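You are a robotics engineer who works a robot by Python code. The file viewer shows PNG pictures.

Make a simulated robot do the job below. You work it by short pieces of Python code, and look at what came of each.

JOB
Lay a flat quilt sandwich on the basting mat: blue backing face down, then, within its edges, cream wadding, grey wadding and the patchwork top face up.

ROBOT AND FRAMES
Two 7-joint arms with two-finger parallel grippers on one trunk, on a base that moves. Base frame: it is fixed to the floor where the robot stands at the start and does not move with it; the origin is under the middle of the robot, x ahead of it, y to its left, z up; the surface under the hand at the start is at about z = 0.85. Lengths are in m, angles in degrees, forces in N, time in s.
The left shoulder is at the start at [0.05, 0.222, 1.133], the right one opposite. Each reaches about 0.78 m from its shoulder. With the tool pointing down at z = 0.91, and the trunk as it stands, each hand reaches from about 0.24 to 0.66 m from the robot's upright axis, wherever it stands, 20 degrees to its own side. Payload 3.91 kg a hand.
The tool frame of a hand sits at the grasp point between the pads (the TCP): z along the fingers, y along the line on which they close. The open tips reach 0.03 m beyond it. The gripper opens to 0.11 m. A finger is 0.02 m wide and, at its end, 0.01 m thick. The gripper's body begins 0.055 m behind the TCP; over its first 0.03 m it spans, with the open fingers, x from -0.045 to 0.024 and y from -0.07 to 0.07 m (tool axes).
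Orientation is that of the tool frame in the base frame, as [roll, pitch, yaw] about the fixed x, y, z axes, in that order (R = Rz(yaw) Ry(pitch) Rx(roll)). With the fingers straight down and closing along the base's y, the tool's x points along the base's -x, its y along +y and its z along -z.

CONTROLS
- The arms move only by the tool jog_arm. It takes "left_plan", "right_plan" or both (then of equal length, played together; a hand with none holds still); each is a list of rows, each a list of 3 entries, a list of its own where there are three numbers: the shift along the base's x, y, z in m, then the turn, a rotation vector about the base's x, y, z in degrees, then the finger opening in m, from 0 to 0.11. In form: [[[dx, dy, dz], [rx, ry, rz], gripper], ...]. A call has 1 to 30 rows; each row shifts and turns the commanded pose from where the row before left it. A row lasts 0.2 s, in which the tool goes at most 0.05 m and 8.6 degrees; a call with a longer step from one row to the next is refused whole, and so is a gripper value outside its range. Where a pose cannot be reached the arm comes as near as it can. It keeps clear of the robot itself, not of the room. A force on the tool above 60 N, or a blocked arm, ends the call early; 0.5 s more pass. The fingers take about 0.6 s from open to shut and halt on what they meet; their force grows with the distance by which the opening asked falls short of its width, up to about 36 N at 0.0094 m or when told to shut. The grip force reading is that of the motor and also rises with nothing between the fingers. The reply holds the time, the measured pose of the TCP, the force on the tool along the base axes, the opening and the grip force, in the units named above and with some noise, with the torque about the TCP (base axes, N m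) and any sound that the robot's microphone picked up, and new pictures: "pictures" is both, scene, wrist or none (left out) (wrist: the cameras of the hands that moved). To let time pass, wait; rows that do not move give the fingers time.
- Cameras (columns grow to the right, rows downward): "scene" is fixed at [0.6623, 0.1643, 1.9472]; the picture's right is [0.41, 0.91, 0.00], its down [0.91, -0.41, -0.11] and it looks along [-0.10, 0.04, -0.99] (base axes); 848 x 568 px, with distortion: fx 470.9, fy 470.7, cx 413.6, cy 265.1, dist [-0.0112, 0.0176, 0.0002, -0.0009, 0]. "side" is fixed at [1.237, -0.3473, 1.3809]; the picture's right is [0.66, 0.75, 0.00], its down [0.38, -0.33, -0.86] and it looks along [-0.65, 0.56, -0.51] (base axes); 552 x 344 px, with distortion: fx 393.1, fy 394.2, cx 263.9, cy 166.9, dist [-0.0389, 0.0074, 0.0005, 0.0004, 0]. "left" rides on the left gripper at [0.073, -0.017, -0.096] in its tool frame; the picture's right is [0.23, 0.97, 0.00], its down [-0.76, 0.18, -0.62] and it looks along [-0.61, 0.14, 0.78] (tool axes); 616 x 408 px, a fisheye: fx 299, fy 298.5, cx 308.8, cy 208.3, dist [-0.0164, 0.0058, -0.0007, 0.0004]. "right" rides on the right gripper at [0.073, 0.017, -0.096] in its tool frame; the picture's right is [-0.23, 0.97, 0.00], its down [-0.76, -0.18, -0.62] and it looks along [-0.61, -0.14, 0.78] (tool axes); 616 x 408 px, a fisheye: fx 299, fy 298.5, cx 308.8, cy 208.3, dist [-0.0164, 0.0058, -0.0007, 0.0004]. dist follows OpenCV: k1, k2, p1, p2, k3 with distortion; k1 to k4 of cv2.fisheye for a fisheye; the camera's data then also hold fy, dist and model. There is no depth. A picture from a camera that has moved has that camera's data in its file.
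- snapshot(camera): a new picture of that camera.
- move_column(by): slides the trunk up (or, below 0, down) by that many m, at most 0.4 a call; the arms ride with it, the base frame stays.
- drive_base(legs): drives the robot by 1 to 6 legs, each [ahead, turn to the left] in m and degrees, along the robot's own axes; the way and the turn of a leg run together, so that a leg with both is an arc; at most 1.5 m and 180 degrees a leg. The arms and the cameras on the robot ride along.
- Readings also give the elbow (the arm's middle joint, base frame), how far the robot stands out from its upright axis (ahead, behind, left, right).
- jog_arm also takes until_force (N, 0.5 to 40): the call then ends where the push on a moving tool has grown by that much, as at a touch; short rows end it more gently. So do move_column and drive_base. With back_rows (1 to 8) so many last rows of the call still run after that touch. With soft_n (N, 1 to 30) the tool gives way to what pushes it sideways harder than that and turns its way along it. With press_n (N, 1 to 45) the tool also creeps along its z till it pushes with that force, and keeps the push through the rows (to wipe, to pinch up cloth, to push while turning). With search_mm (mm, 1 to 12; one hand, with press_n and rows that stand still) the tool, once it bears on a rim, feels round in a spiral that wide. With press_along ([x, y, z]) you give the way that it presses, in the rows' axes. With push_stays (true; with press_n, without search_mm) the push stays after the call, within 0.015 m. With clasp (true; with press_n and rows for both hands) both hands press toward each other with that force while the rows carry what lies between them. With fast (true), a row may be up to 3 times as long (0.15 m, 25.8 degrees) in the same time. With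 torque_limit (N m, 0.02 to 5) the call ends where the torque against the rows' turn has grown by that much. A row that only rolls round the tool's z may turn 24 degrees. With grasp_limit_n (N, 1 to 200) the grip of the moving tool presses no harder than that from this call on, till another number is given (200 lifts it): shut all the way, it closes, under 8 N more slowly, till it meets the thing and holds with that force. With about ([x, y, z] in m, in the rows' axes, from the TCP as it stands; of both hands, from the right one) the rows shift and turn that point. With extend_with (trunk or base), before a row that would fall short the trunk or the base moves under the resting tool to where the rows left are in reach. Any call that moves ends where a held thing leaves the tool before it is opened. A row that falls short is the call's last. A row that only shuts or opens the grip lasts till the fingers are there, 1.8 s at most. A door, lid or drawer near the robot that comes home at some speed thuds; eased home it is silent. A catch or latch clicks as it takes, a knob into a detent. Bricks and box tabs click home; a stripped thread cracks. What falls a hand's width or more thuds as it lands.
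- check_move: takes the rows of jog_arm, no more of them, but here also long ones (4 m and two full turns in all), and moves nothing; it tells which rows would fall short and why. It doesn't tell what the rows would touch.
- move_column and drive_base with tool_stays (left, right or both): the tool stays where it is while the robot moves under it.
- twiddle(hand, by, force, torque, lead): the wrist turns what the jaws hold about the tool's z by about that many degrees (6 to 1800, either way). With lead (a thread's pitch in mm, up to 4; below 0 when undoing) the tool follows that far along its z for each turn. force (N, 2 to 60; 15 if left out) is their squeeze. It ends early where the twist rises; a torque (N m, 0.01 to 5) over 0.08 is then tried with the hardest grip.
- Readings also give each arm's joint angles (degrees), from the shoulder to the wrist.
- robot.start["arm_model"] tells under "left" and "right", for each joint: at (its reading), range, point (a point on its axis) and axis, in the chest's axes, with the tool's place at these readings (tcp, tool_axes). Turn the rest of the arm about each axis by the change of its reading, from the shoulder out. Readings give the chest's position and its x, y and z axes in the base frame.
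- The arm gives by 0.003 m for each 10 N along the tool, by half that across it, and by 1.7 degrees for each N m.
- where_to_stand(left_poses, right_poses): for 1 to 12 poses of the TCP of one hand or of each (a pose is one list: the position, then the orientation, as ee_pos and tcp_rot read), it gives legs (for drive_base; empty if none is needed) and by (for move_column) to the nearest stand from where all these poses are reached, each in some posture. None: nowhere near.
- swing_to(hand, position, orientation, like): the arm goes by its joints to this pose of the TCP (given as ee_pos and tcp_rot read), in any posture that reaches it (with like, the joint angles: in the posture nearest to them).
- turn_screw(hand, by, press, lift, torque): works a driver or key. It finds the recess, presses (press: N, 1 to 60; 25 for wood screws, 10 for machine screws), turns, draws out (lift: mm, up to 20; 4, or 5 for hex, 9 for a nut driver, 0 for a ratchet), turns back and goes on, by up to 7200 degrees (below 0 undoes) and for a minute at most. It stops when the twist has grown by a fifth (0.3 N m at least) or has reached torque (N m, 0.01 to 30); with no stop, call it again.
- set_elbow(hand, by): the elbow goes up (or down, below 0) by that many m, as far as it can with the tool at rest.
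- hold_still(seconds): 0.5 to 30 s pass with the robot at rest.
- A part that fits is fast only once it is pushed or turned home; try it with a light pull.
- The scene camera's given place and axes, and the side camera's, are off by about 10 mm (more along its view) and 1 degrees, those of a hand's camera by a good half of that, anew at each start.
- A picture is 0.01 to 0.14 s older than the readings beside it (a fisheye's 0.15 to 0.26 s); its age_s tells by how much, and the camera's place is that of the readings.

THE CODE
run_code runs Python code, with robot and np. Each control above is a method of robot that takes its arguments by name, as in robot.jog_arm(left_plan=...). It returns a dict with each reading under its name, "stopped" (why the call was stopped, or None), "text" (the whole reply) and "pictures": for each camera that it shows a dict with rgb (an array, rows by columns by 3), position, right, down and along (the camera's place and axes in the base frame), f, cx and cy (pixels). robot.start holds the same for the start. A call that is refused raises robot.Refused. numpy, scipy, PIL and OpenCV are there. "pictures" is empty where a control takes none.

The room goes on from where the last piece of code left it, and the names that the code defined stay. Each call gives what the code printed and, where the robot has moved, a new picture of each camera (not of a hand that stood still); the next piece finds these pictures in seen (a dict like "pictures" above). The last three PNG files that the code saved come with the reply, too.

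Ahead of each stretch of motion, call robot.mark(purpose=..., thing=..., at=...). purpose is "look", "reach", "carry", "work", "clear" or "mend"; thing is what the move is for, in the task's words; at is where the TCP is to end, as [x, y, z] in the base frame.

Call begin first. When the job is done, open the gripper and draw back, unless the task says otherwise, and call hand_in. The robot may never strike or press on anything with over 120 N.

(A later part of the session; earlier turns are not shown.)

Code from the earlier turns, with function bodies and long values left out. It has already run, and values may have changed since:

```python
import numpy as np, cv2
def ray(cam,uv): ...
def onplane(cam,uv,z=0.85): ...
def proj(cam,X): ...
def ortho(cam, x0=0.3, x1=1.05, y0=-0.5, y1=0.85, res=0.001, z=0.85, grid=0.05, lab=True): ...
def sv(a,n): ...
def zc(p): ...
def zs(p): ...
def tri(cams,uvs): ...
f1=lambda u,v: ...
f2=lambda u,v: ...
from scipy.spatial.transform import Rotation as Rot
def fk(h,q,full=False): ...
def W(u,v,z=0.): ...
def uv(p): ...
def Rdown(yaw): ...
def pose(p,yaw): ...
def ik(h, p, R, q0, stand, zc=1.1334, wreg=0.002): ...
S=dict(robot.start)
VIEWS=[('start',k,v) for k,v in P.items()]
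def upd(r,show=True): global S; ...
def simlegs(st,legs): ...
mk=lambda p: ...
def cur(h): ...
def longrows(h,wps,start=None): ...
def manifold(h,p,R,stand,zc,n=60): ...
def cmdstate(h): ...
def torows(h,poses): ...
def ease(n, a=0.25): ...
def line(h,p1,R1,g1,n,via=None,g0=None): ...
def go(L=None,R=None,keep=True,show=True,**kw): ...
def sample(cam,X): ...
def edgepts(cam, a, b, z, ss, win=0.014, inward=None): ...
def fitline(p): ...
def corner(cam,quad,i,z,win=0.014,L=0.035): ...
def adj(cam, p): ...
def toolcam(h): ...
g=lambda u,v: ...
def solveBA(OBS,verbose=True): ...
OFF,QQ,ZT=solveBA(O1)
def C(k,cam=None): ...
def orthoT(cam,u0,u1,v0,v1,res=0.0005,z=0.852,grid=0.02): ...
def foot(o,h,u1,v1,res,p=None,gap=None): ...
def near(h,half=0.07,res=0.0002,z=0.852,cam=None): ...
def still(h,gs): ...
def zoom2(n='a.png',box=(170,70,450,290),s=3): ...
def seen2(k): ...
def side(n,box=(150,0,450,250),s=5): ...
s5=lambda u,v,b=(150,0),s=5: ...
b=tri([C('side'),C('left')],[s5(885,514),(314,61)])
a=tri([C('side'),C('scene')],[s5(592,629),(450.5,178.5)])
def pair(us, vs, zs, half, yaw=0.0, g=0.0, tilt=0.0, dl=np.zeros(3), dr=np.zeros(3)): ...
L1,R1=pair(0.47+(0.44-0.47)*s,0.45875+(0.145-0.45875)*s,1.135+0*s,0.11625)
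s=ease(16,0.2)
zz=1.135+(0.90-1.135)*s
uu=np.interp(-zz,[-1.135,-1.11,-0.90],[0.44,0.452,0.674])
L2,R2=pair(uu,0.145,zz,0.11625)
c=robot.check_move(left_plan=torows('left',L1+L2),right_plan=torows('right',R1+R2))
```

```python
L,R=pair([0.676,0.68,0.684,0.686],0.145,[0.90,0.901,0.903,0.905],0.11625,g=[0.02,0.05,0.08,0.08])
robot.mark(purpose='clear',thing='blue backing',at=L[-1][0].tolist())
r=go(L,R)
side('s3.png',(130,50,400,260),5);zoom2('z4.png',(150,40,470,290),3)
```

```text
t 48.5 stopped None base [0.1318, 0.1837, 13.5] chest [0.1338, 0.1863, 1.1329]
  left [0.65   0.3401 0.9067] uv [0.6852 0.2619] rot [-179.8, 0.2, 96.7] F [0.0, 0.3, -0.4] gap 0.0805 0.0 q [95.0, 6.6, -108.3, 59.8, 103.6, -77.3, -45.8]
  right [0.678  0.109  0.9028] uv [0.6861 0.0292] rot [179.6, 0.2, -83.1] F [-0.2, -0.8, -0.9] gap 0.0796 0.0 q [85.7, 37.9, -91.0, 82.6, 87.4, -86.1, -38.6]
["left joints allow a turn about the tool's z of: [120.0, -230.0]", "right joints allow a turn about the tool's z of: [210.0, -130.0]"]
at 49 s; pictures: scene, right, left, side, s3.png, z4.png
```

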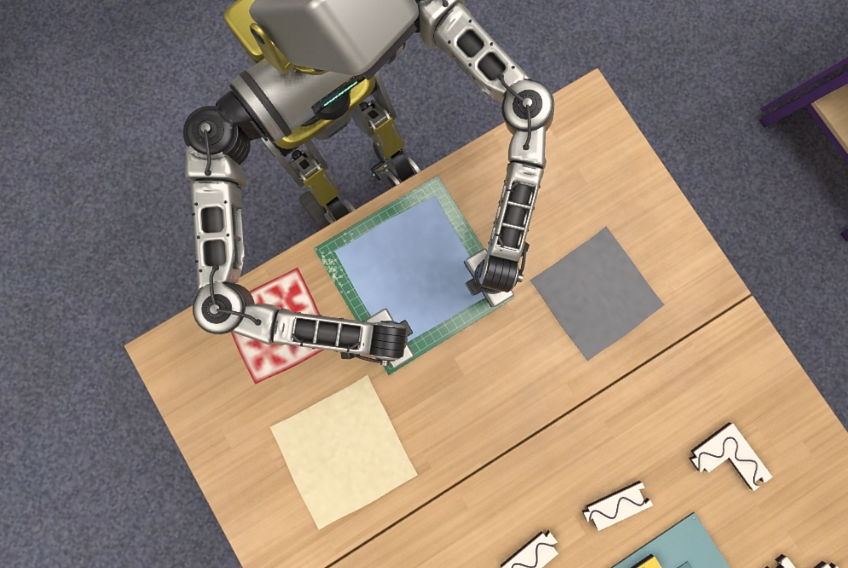

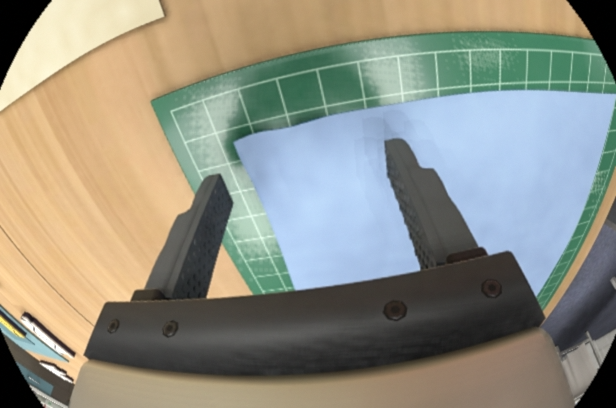

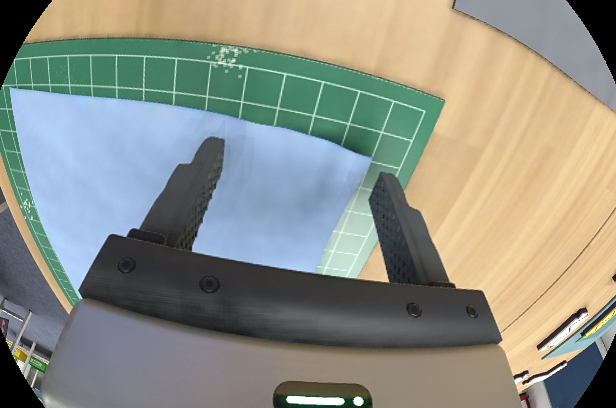

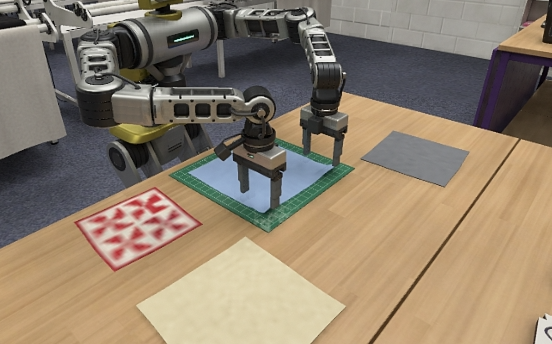

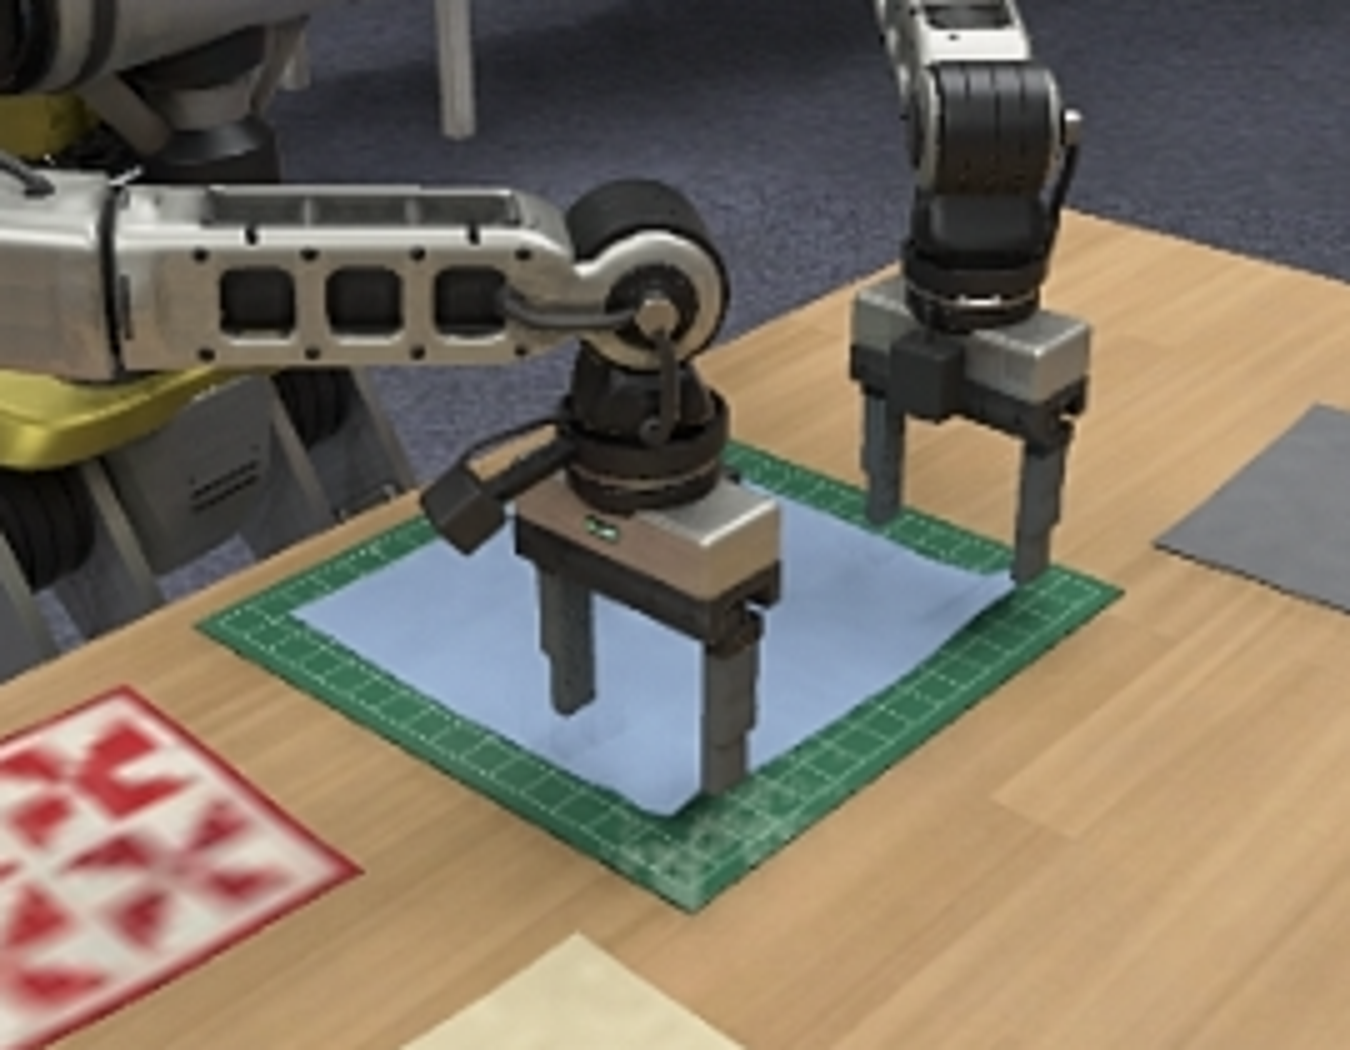

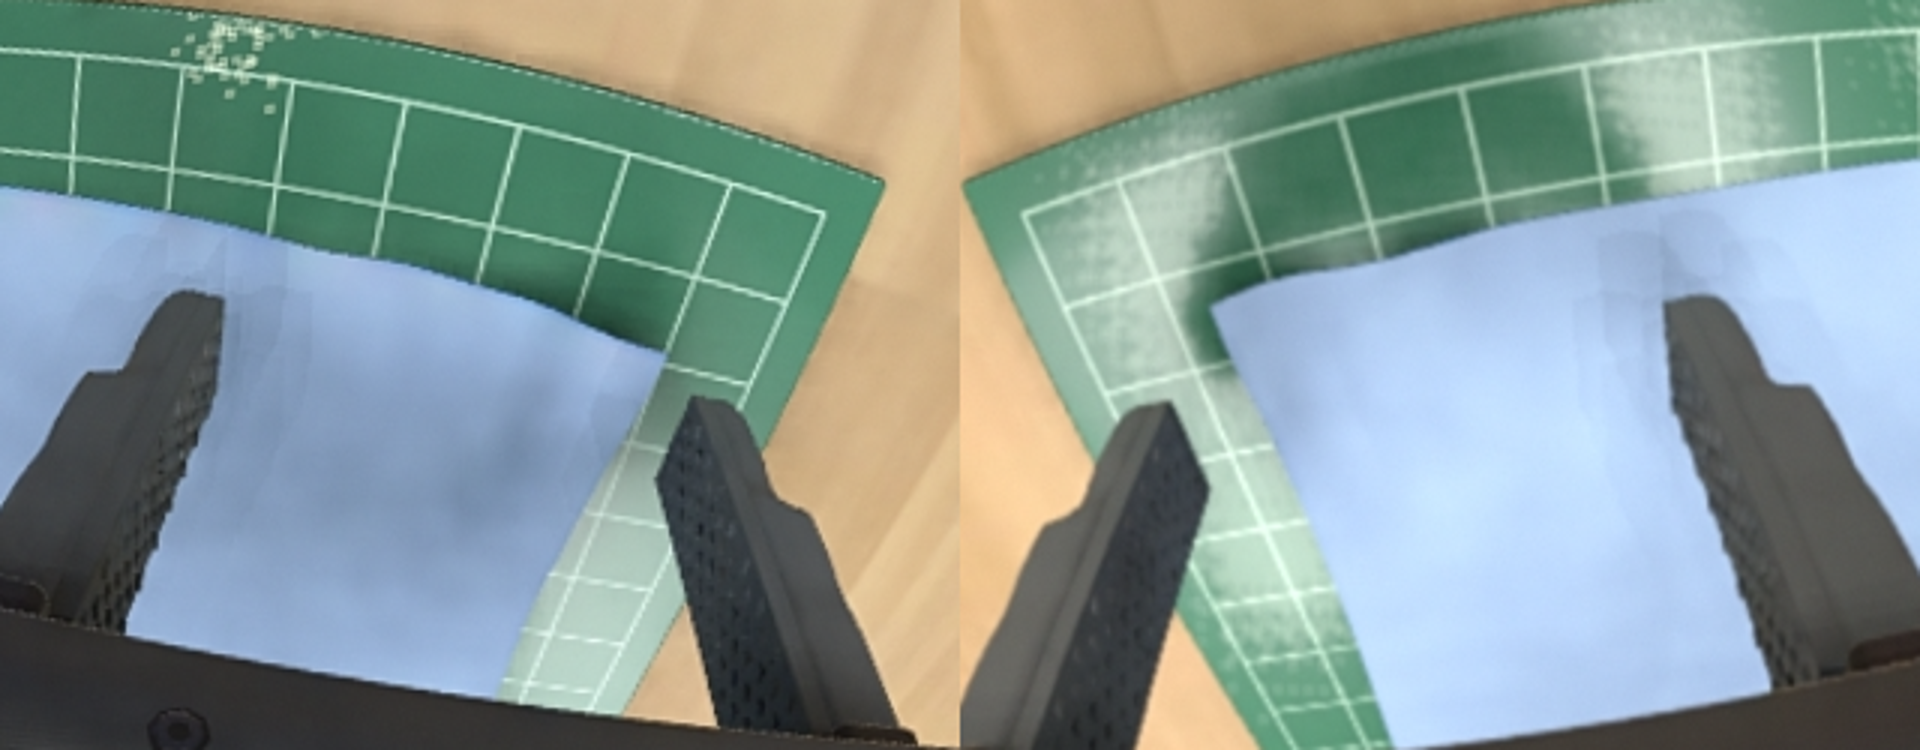

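```python
side('s4.png',(130,50,400,260),5);zoom2('z5.png',(150,40,470,290),3)
sv(orthoT(C('scene',seen2('scene')),.39,.79,-.055,.345,z=0.854),'o2.png')
```

```text
at 49 s; pictures: s4.png, z5.png, o2.png
```

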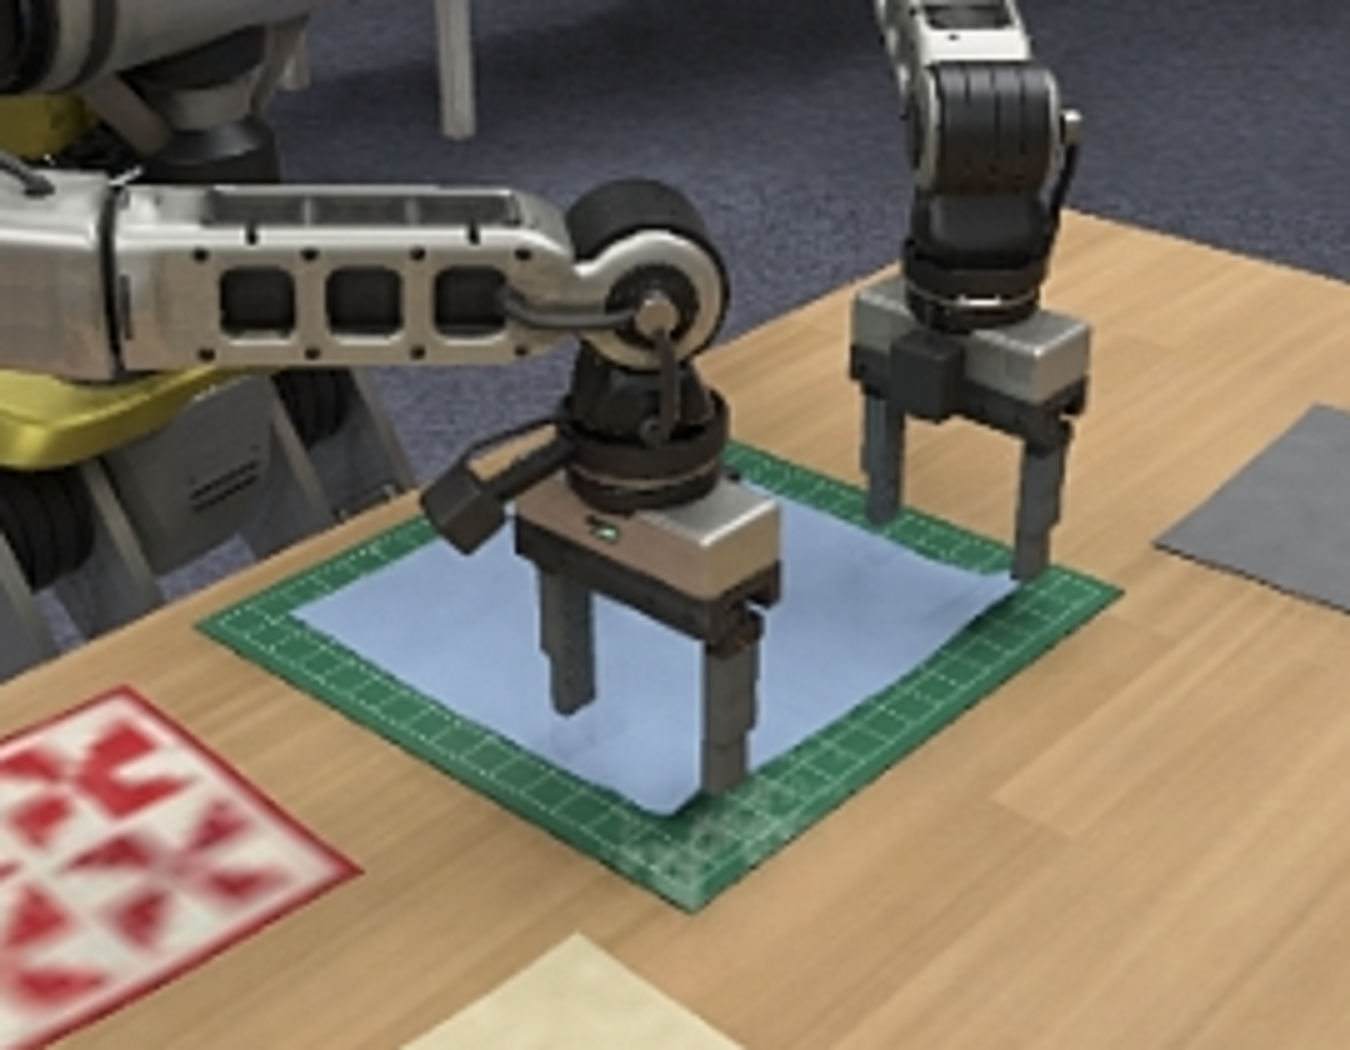

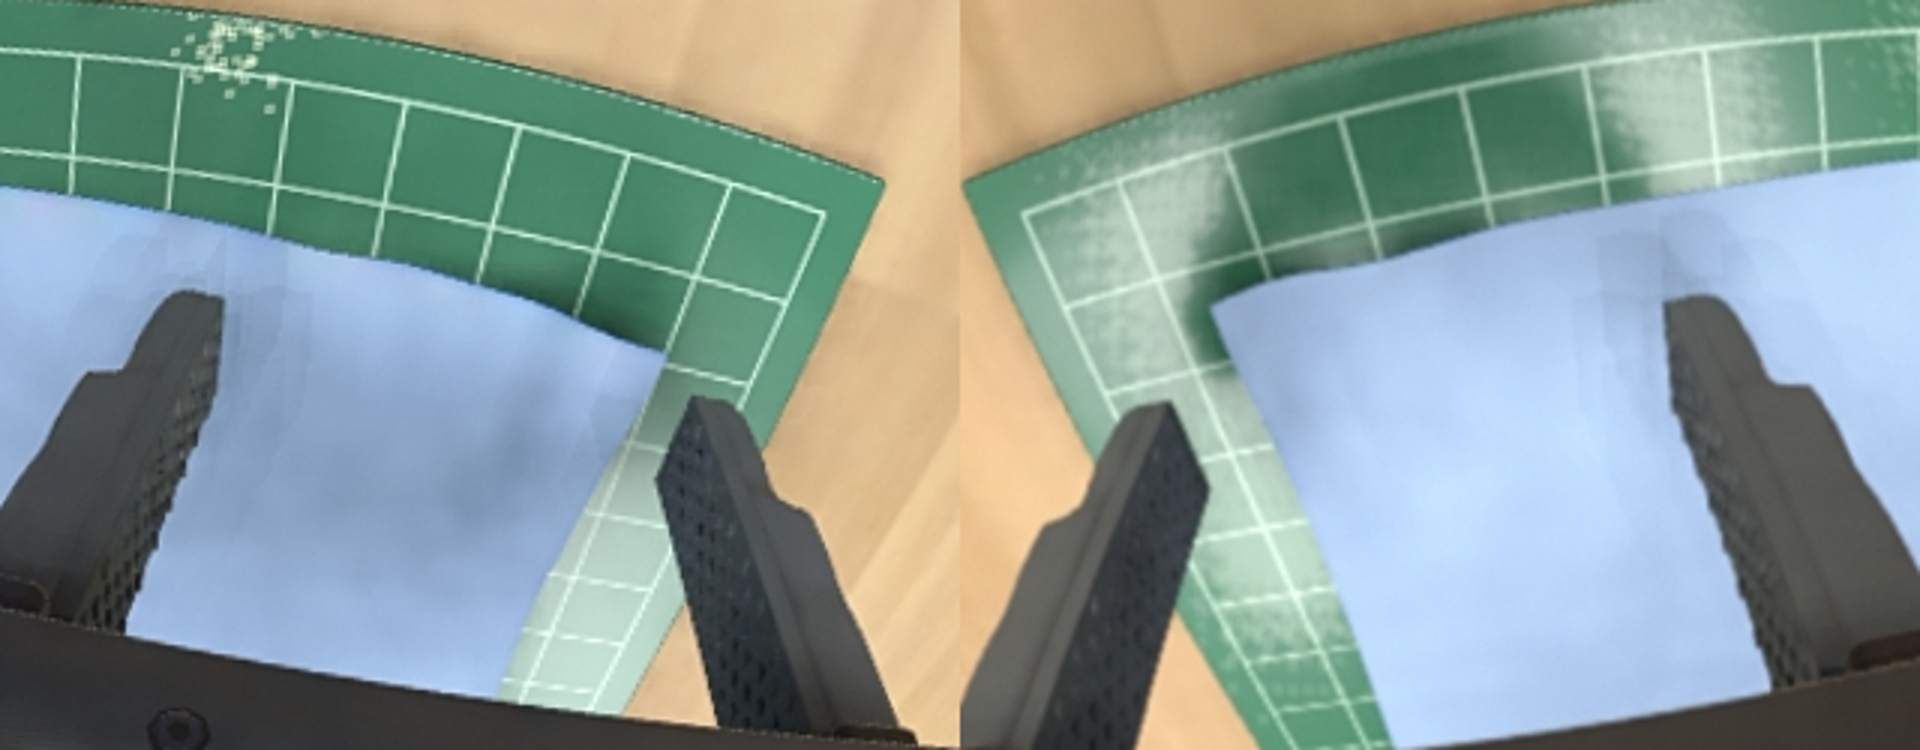

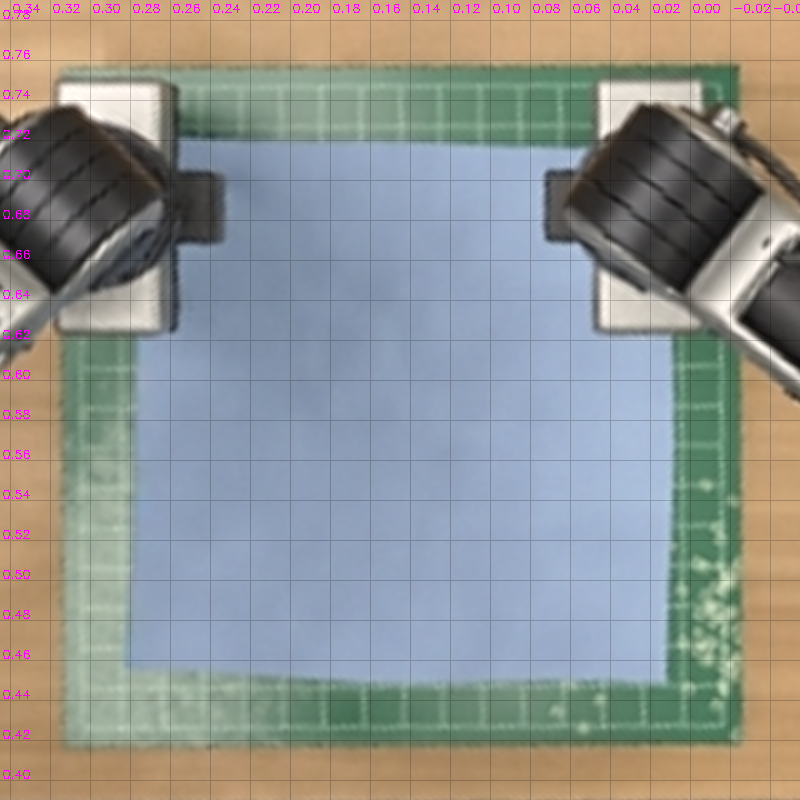

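```python
cl=C('left',seen2('left'));cr=C('right',seen2('right'));cs=C('side',seen2('side'))
z3=lambda u,v:(150+((u%960)+.5)/3-.5,40+(v+.5)/3-.5)
for cams,px in (([cs,cl],[s5(1010,572,(130,50)),z3(667,352)]),([cs,cr],[s5(663,815,(130,50)),z3(1211,302)]),([cs,cr],[s5(290,612,(130,50)),(613,93)]),([cs,cl],[s5(1125,592,(130,50)),z3(885,183)]),([cs,cr],[s5(694,912,(130,50)),z3(963,184)])):
    a=tri(cams,px);print(uv(a),a[2])
side('s5.png',(230,140,360,230),12)
```

```text
[0.7168 0.2749] 0.8679493535667535
[0.7156 0.0065] 0.8658550958655227
[0.4521 0.011 ] 0.8570884598298848
[0.7555 0.3171] 0.8527835520495287
[ 0.7588 -0.0242] 0.8545977924148567
at 49 s; pictures: s5.png
```

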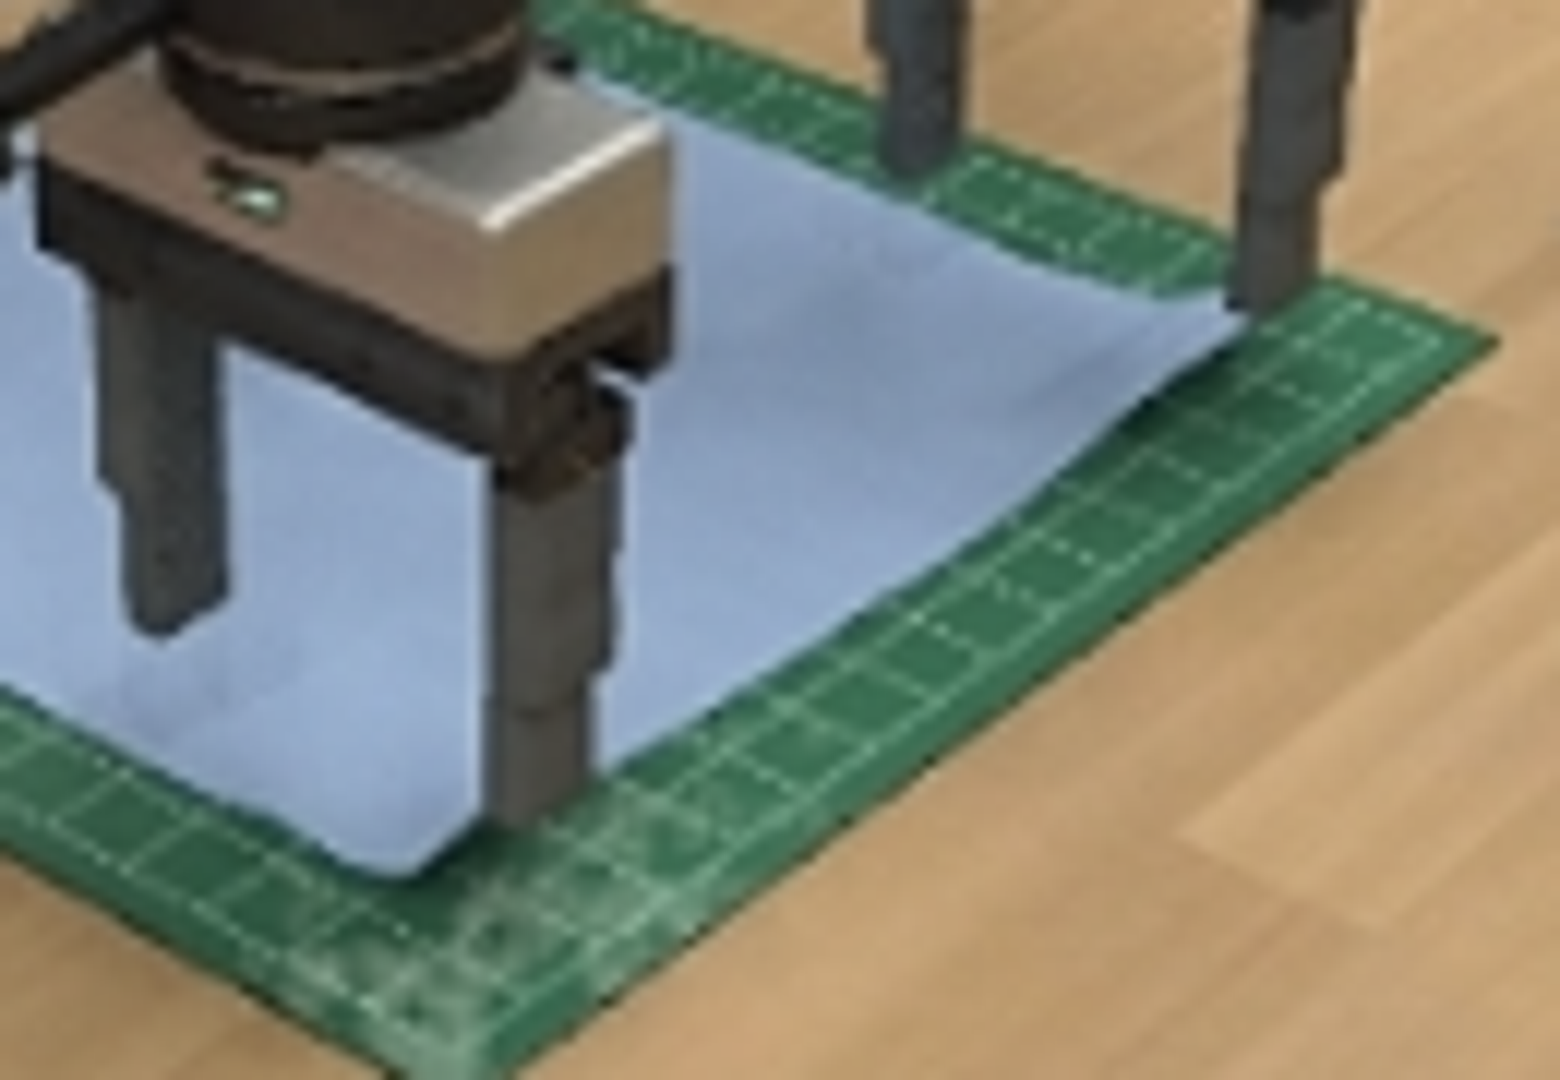

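```python
L,R=pair([0.692,0.698,0.70,0.70,0.70],0.1445,[0.907,0.906,0.90,0.892,0.887],0.1185,g=[0.045,0.012,0.012,0.012,0.012])
robot.mark(purpose='work',thing='blue backing',at=L[-1][0].tolist())
r=go(L,R,show=False)
r=go(still('left',[.012]*5),still('right',[.012]*5),keep=False,press_n=5)
zoom2('z6.png',(150,40,470,290),3)
CMD={}
L,R=pair([0.70,0.698,0.693],0.1445,[0.893,0.905,0.92],0.1185,g=[0.012,0.012,0.03])
robot.mark(purpose='clear',thing='blue backing',at=L[-1][0].tolist())
r=go(L,R)
zoom2('z7.png',(150,40,470,290),3);side('s6.png',(230,140,360,230),12)
```

```text
["left joints allow a turn about the tool's z of: [120.0, -230.0]", "right joints allow a turn about the tool's z of: [210.0, -130.0]"]
t 51.5 stopped None base [0.1318, 0.1837, 13.5] chest [0.1316, 0.186, 1.1335]
  left [0.6637 0.3429 0.8846] uv [0.6992 0.2631] rot [180.0, 0.2, 96.7] F [0.4, -1.1, 5.9] gap 0.0117 0.0 q [91.5, 3.9, -108.0, 52.8, 102.3, -76.6, -49.4]
  right [0.6934 0.1079 0.8845] uv [0.7013 0.0263] rot [179.8, 0.2, -83.2] F [-0.3, -0.8, 5.1] gap 0.0115 0.1 q [83.5, 36.0, -91.0, 77.3, 86.1, -84.2, -41.9]
["left joints allow a turn about the tool's z of: [120.0, -230.0]", "right joints allow a turn about the tool's z of: [210.0, -130.0]"]
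t 52.5 stopped None base [0.1318, 0.1837, 13.5] chest [0.1327, 0.1852, 1.1349]
  left [0.6584 0.3433 0.9166] uv [0.694  0.2641] rot [-179.9, 0.1, 96.7] F [0.1, 0.7, 0.3] gap 0.0295 0.0 q [94.8, 5.8, -106.0, 56.8, 102.8, -79.8, -47.5]
  right [0.6842 0.1072 0.918 ] uv [0.692  0.0266] rot [-179.9, -0.2, -83.7] F [-0.1, -0.3, -0.2] gap 0.0297 0.1 q [86.3, 37.7, -89.4, 81.4, 87.2, -88.1, -39.1]
["left joints allow a turn about the tool's z of: [120.0, -220.0]", "right joints allow a turn about the tool's z of: [210.0, -130.0]"]
at 52 s; pictures: scene, right, left, side, z6.png, z7.png, s6.png
```

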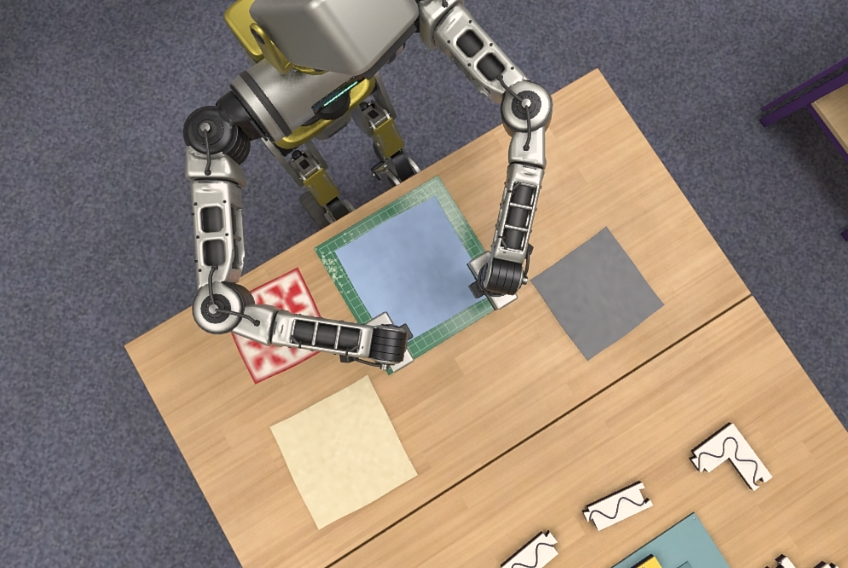

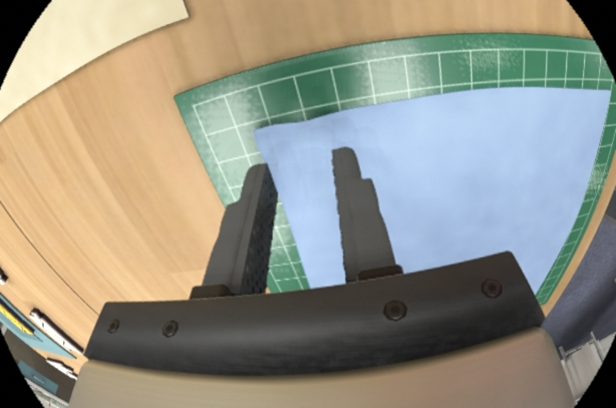

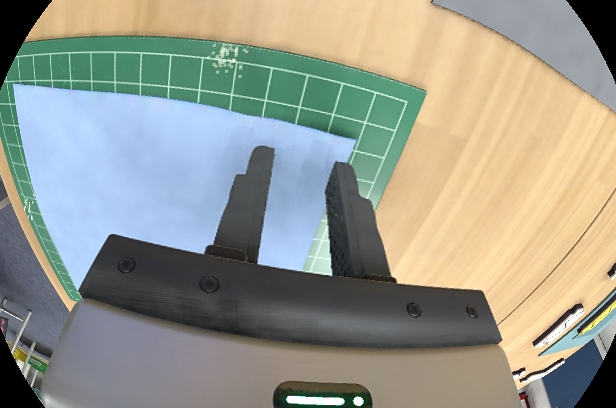

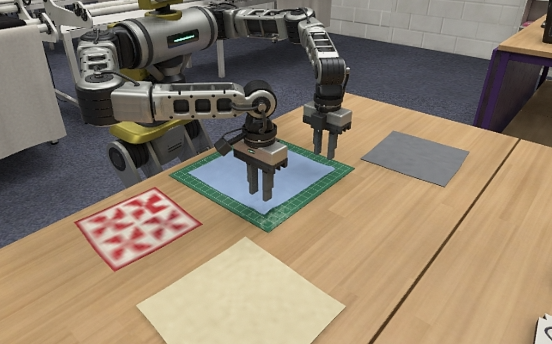

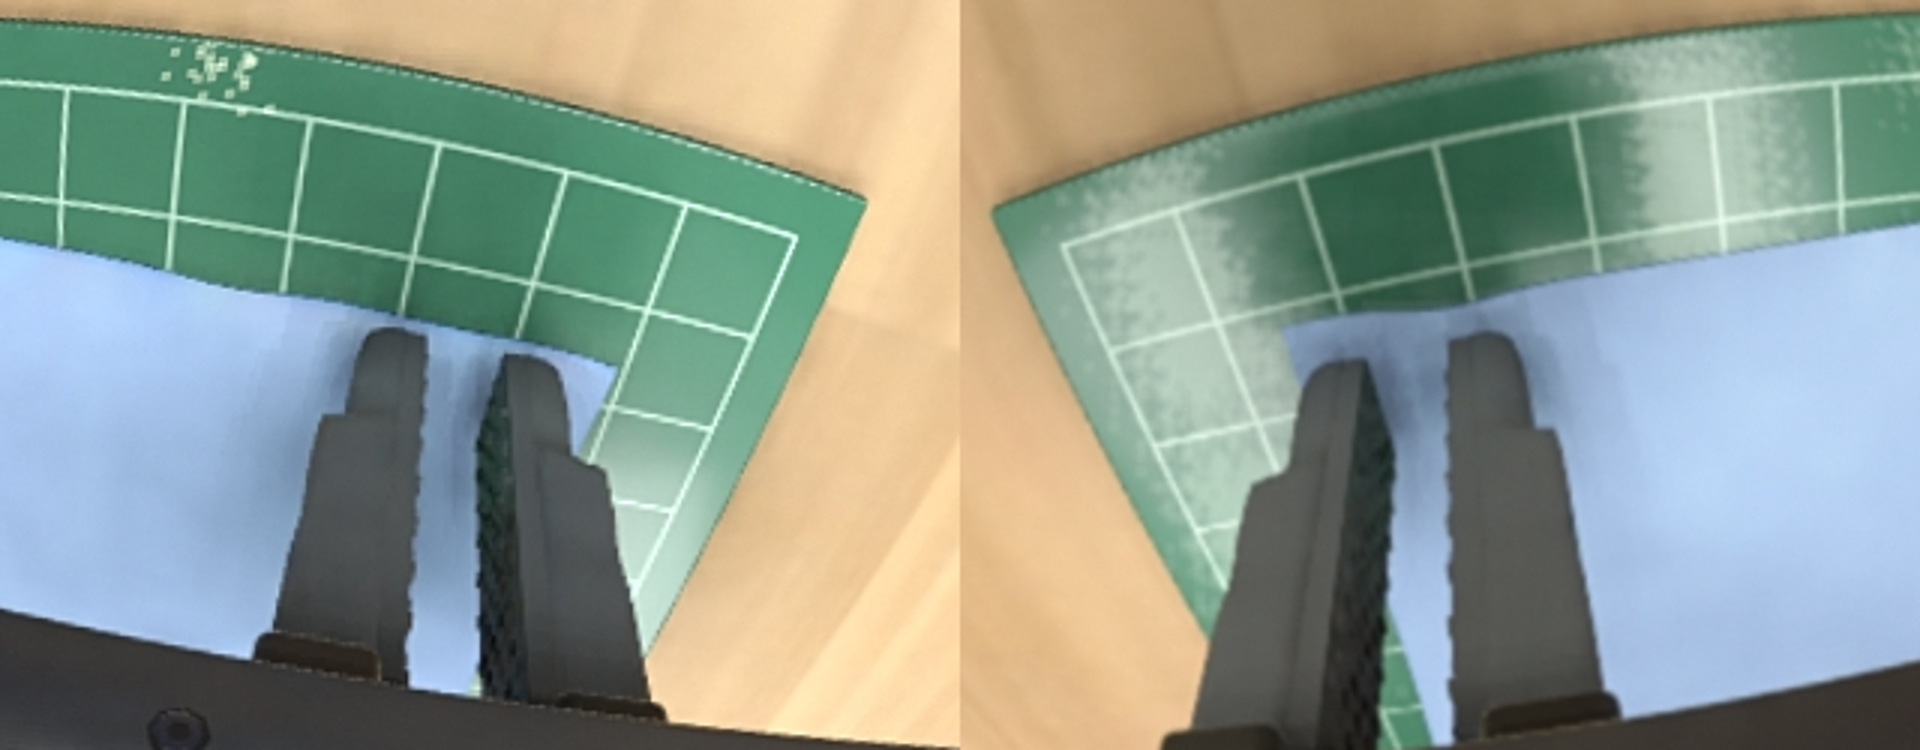

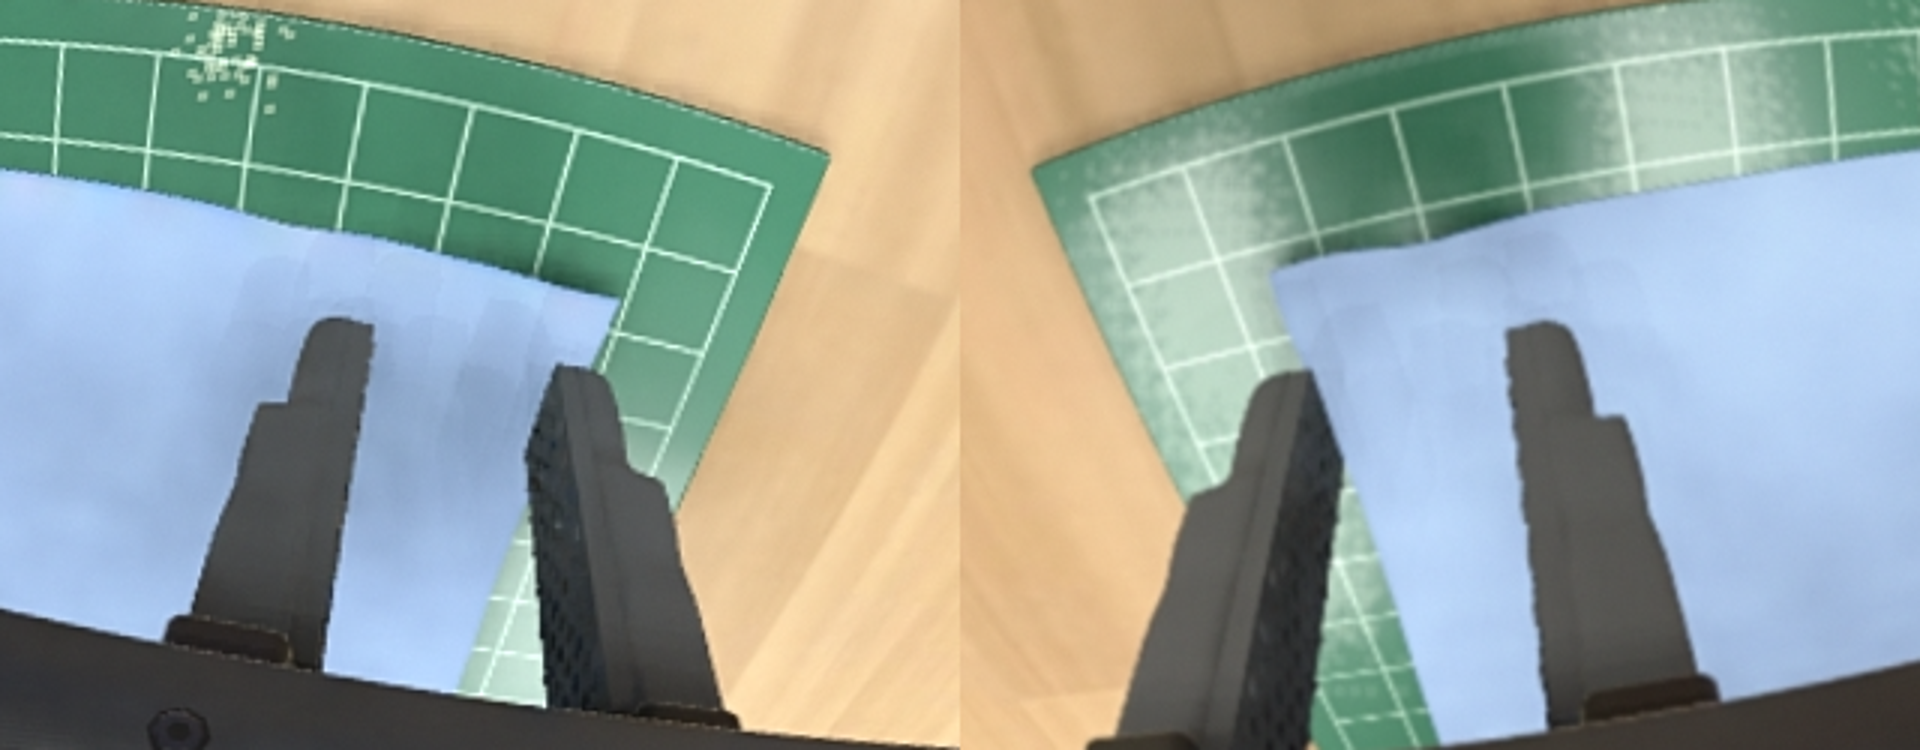

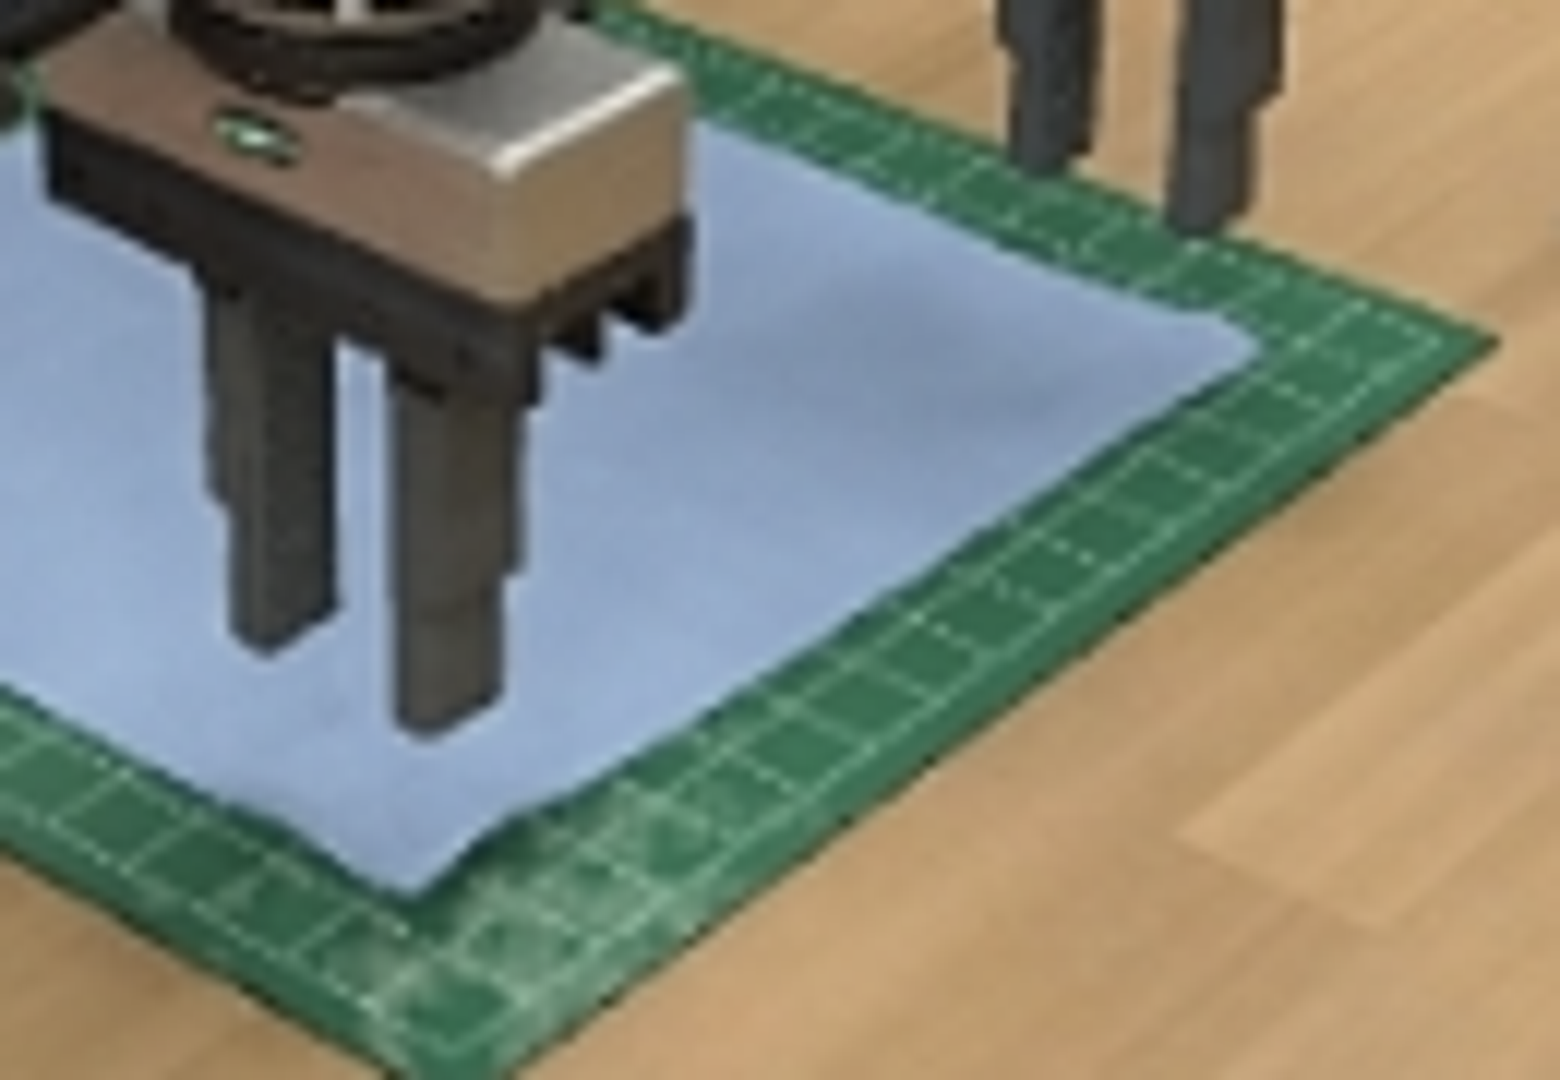

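```python
def grips(q,inset_e,inset_s,z,g):
    # q: corners nearR, nearL, farL, farR (base xy)
    a=q[1]-q[0];a/=np.linalg.norm(a);f=np.array([a[1],-a[0]]);yaw=np.degrees(np.arctan2(f[1],f[0]))
    return (np.r_[q[1]-a*inset_s+f*inset_e,z],Rdown(yaw+90),g),(np.r_[q[0]+a*inset_s+f*inset_e,z],Rdown(yaw-90),g)
def rel(pose,st_from,st_to):
    # where a pose that is wanted at stand st_to lies while the robot is at st_from
    Rz=Rot.from_euler('z',st_from[2]-st_to[2],degrees=True)
    return Rz.apply(pose[0]-[st_to[0],st_to[1],0])+[st_from[0],st_from[1],0],Rz*pose[1],pose[2]
def standT(u,v,th): b=W(u,v);return np.array([b[0],b[1],th+6.7])
def turn_arc(st,to):
    d=to[:2]-np.array(st[:2]);ch=np.degrees(np.arctan2(d[1],d[0]));h1=2*ch-to[2];t=to[2]-h1
    return [[0.,round(float(h1-st[2]),1)],[round(float(np.linalg.norm(d)/np.sinc(np.radians(t)/2/np.pi)),4),round(float(t),1)]]
B=standT(0.252,0.098,-18);st=np.array(S['robot x, y, heading'])
gl,gr=grips(QQ['cream'],0.032,0.02,0.94,0.046)
legs=turn_arc(st,B);print(legs,simlegs(st,legs),B)
a,b=rel(gl,st,B),rel(gr,st,B);print(uv(a[0]),uv(b[0]))
Lp=line('left',*a,8,via=(cmdstate('left')[0]+a[0])/2+[0,0,0.02]);Rp=line('right',*b,8,via=(cmdstate('right')[0]+b[0])/2+[0,0,0.02])
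dn=lambda p,dz:(p[0]+[0,0,dz],p[1],p[2])
c=robot.check_move(left_plan=torows('left',Lp+[dn(a,-0.06)]),right_plan=torows('right',Rp+[dn(b,-0.06)]));print(c['text'])
if 'every row' in c['text']:
    robot.mark(purpose='reach',thing='cream wadding',at=dn(gl,-0.057)[0].tolist())
    r=go(Lp,Rp)
    r=upd(robot.drive_base(legs=legs));CMD={}
    print(uv(gl[0]),uv(gr[0]))
```

```text
[[0.0, -58.2], [0.123, 33.4]] [  0.2389   0.1268 -11.3   ] [  0.2388   0.1267 -11.3   ]
[0.6936 0.2143] [0.7687 0.0242]
every row is in reach
t 55.0 stopped None base [0.1318, 0.1837, 13.5] chest [0.1326, 0.1852, 1.135]
  left [0.6647 0.2951 0.9373] uv [0.6946 0.2155] rot [-179.8, 0.0, 118.3] F [0.9, -0.2, 0.2] gap 0.0487 0.0 q [95.8, -2.3, -104.3, 49.9, 104.0, -82.8, -24.7]
  right [0.76   0.114  0.9368] uv [0.7681 0.0246] rot [-180.0, -0.2, -61.9] F [0.0, -0.1, 0.0] gap 0.0456 0.0 q [88.2, 24.9, -87.6, 52.2, 87.4, -90.4, -77.3]
["left joints allow a turn about the tool's z of: [140.0, -200.0]", "right joints allow a turn about the tool's z of: [250.0, -90.0]"]
t 63.6 stopped stopped in leg 2: the robot was blocked (the scanner: something stands in the base's way); the commanded pose is now the measured one base [0.2214, 0.1309, -16.8] chest [0.2225, 0.1316, 1.1332]
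  left [ 0.7364 -0.0425  0.9367] uv [ 0.7264 -0.1281] rot [-179.9, 0.0, 88.0] F [0.4, 0.6, -0.5] gap 0.0456 0.0 q [95.7, -2.2, -104.2, 50.0, 103.7, -82.8, -24.6]
  right [ 0.7276 -0.2483  0.9369] uv [ 0.6937 -0.3315] rot [179.9, -0.3, -92.3] F [-0.4, 0.8, -0.3] gap 0.0456 0.1 q [88.1, 24.9, -87.4, 52.3, 87.3, -90.4, -77.3]
[ 0.7631 -0.0861] [ 0.7516 -0.2903]
at 64 s; pictures: scene, right, left, side
```

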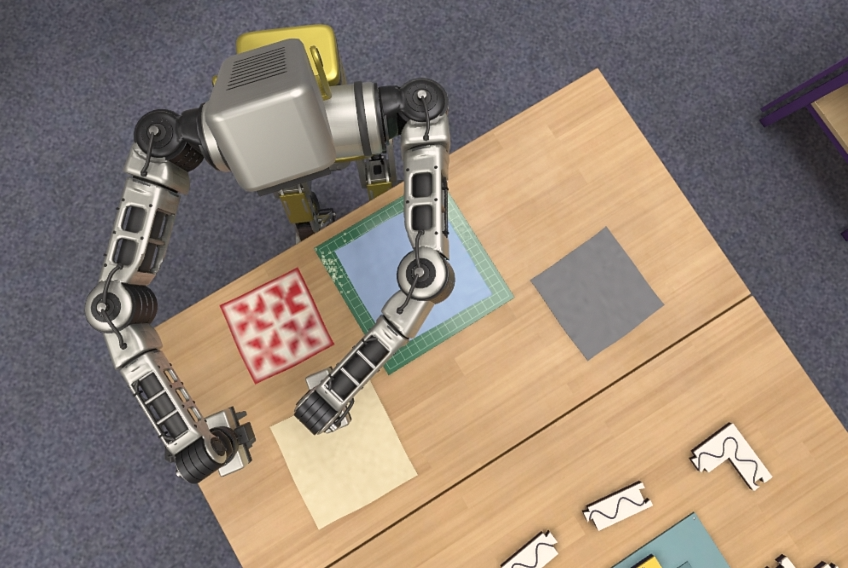

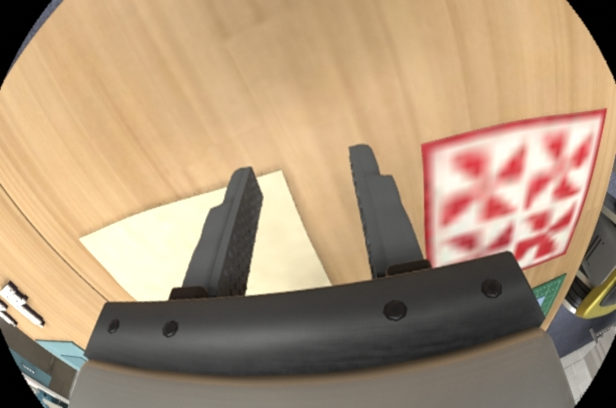

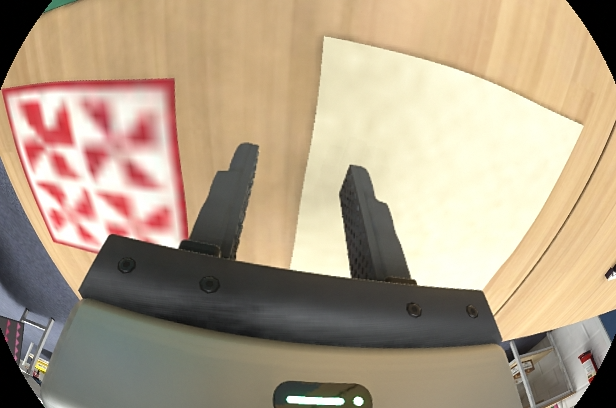

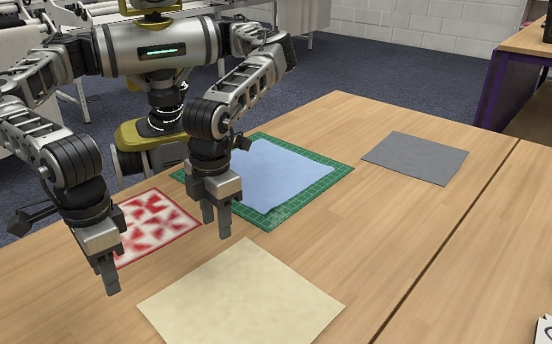

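```python
for k in ('left','right'): VIEWS.append(('E',k,seen[k]))
r=upd(robot.drive_base(legs=[[0,5.5]]));CMD={}
gl,gr=grips(QQ['cream'],0.032,0.02,0.902,0.046)
Lp=line('left',*gl,5);Rp=line('right',*gr,5)
c=robot.check_move(left_plan=torows('left',Lp+[dn(gl,-0.022)]),right_plan=torows('right',Rp+[dn(gr,-0.022)]));print(c['text'])
def nearboth(n,z=0.854):
    sv(np.hstack([near(h,z=z,cam=C(h,seen2(h)))[:700,:700] for h in('left','right')]),n)
if 'every row' in c['text']:
    r=go(Lp,Rp);nearboth('n3.png')
```

```text
t 64.6 stopped None base [0.2222, 0.1302, -11.3] chest [0.2223, 0.1311, 1.1332]
  left [0.7508 0.0058 0.9361] uv [ 0.7463 -0.0818] rot [179.9, -0.1, 93.4] F [-0.2, 0.1, -0.5] gap 0.0456 0.1 q [95.6, -2.2, -104.1, 50.0, 103.7, -82.8, -24.5]
  right [ 0.7627 -0.1984  0.9364] uv [ 0.7343 -0.286 ] rot [179.9, -0.3, -86.8] F [-0.1, 0.2, 1.2] gap 0.0456 0.1 q [88.1, 25.0, -87.4, 52.4, 87.2, -90.5, -77.3]
every row is in reach
t 66.1 stopped None base [0.2223, 0.1303, -11.3] chest [0.2225, 0.1316, 1.1332]
  left [0.7674 0.0044 0.9033] uv [ 0.7627 -0.0852] rot [-180.0, -0.1, 93.4] F [0.0, 0.1, 0.8] gap 0.0456 0.1 q [90.7, -6.4, -104.6, 39.3, 101.8, -81.4, -30.4]
  right [ 0.7798 -0.2014  0.9041] uv [ 0.751 -0.291] rot [179.9, -0.2, -86.7] F [0.0, -0.2, 0.6] gap 0.0456 0.0 q [84.9, 19.3, -87.3, 40.8, 85.9, -87.0, -83.2]
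["left joints allow a turn about the tool's z of: [140.0, -200.0]", "right joints allow a turn about the tool's z of: [250.0, -80.0]", 'stops so far: 1']
at 66 s; pictures: scene, right, left, side, n3.png
```

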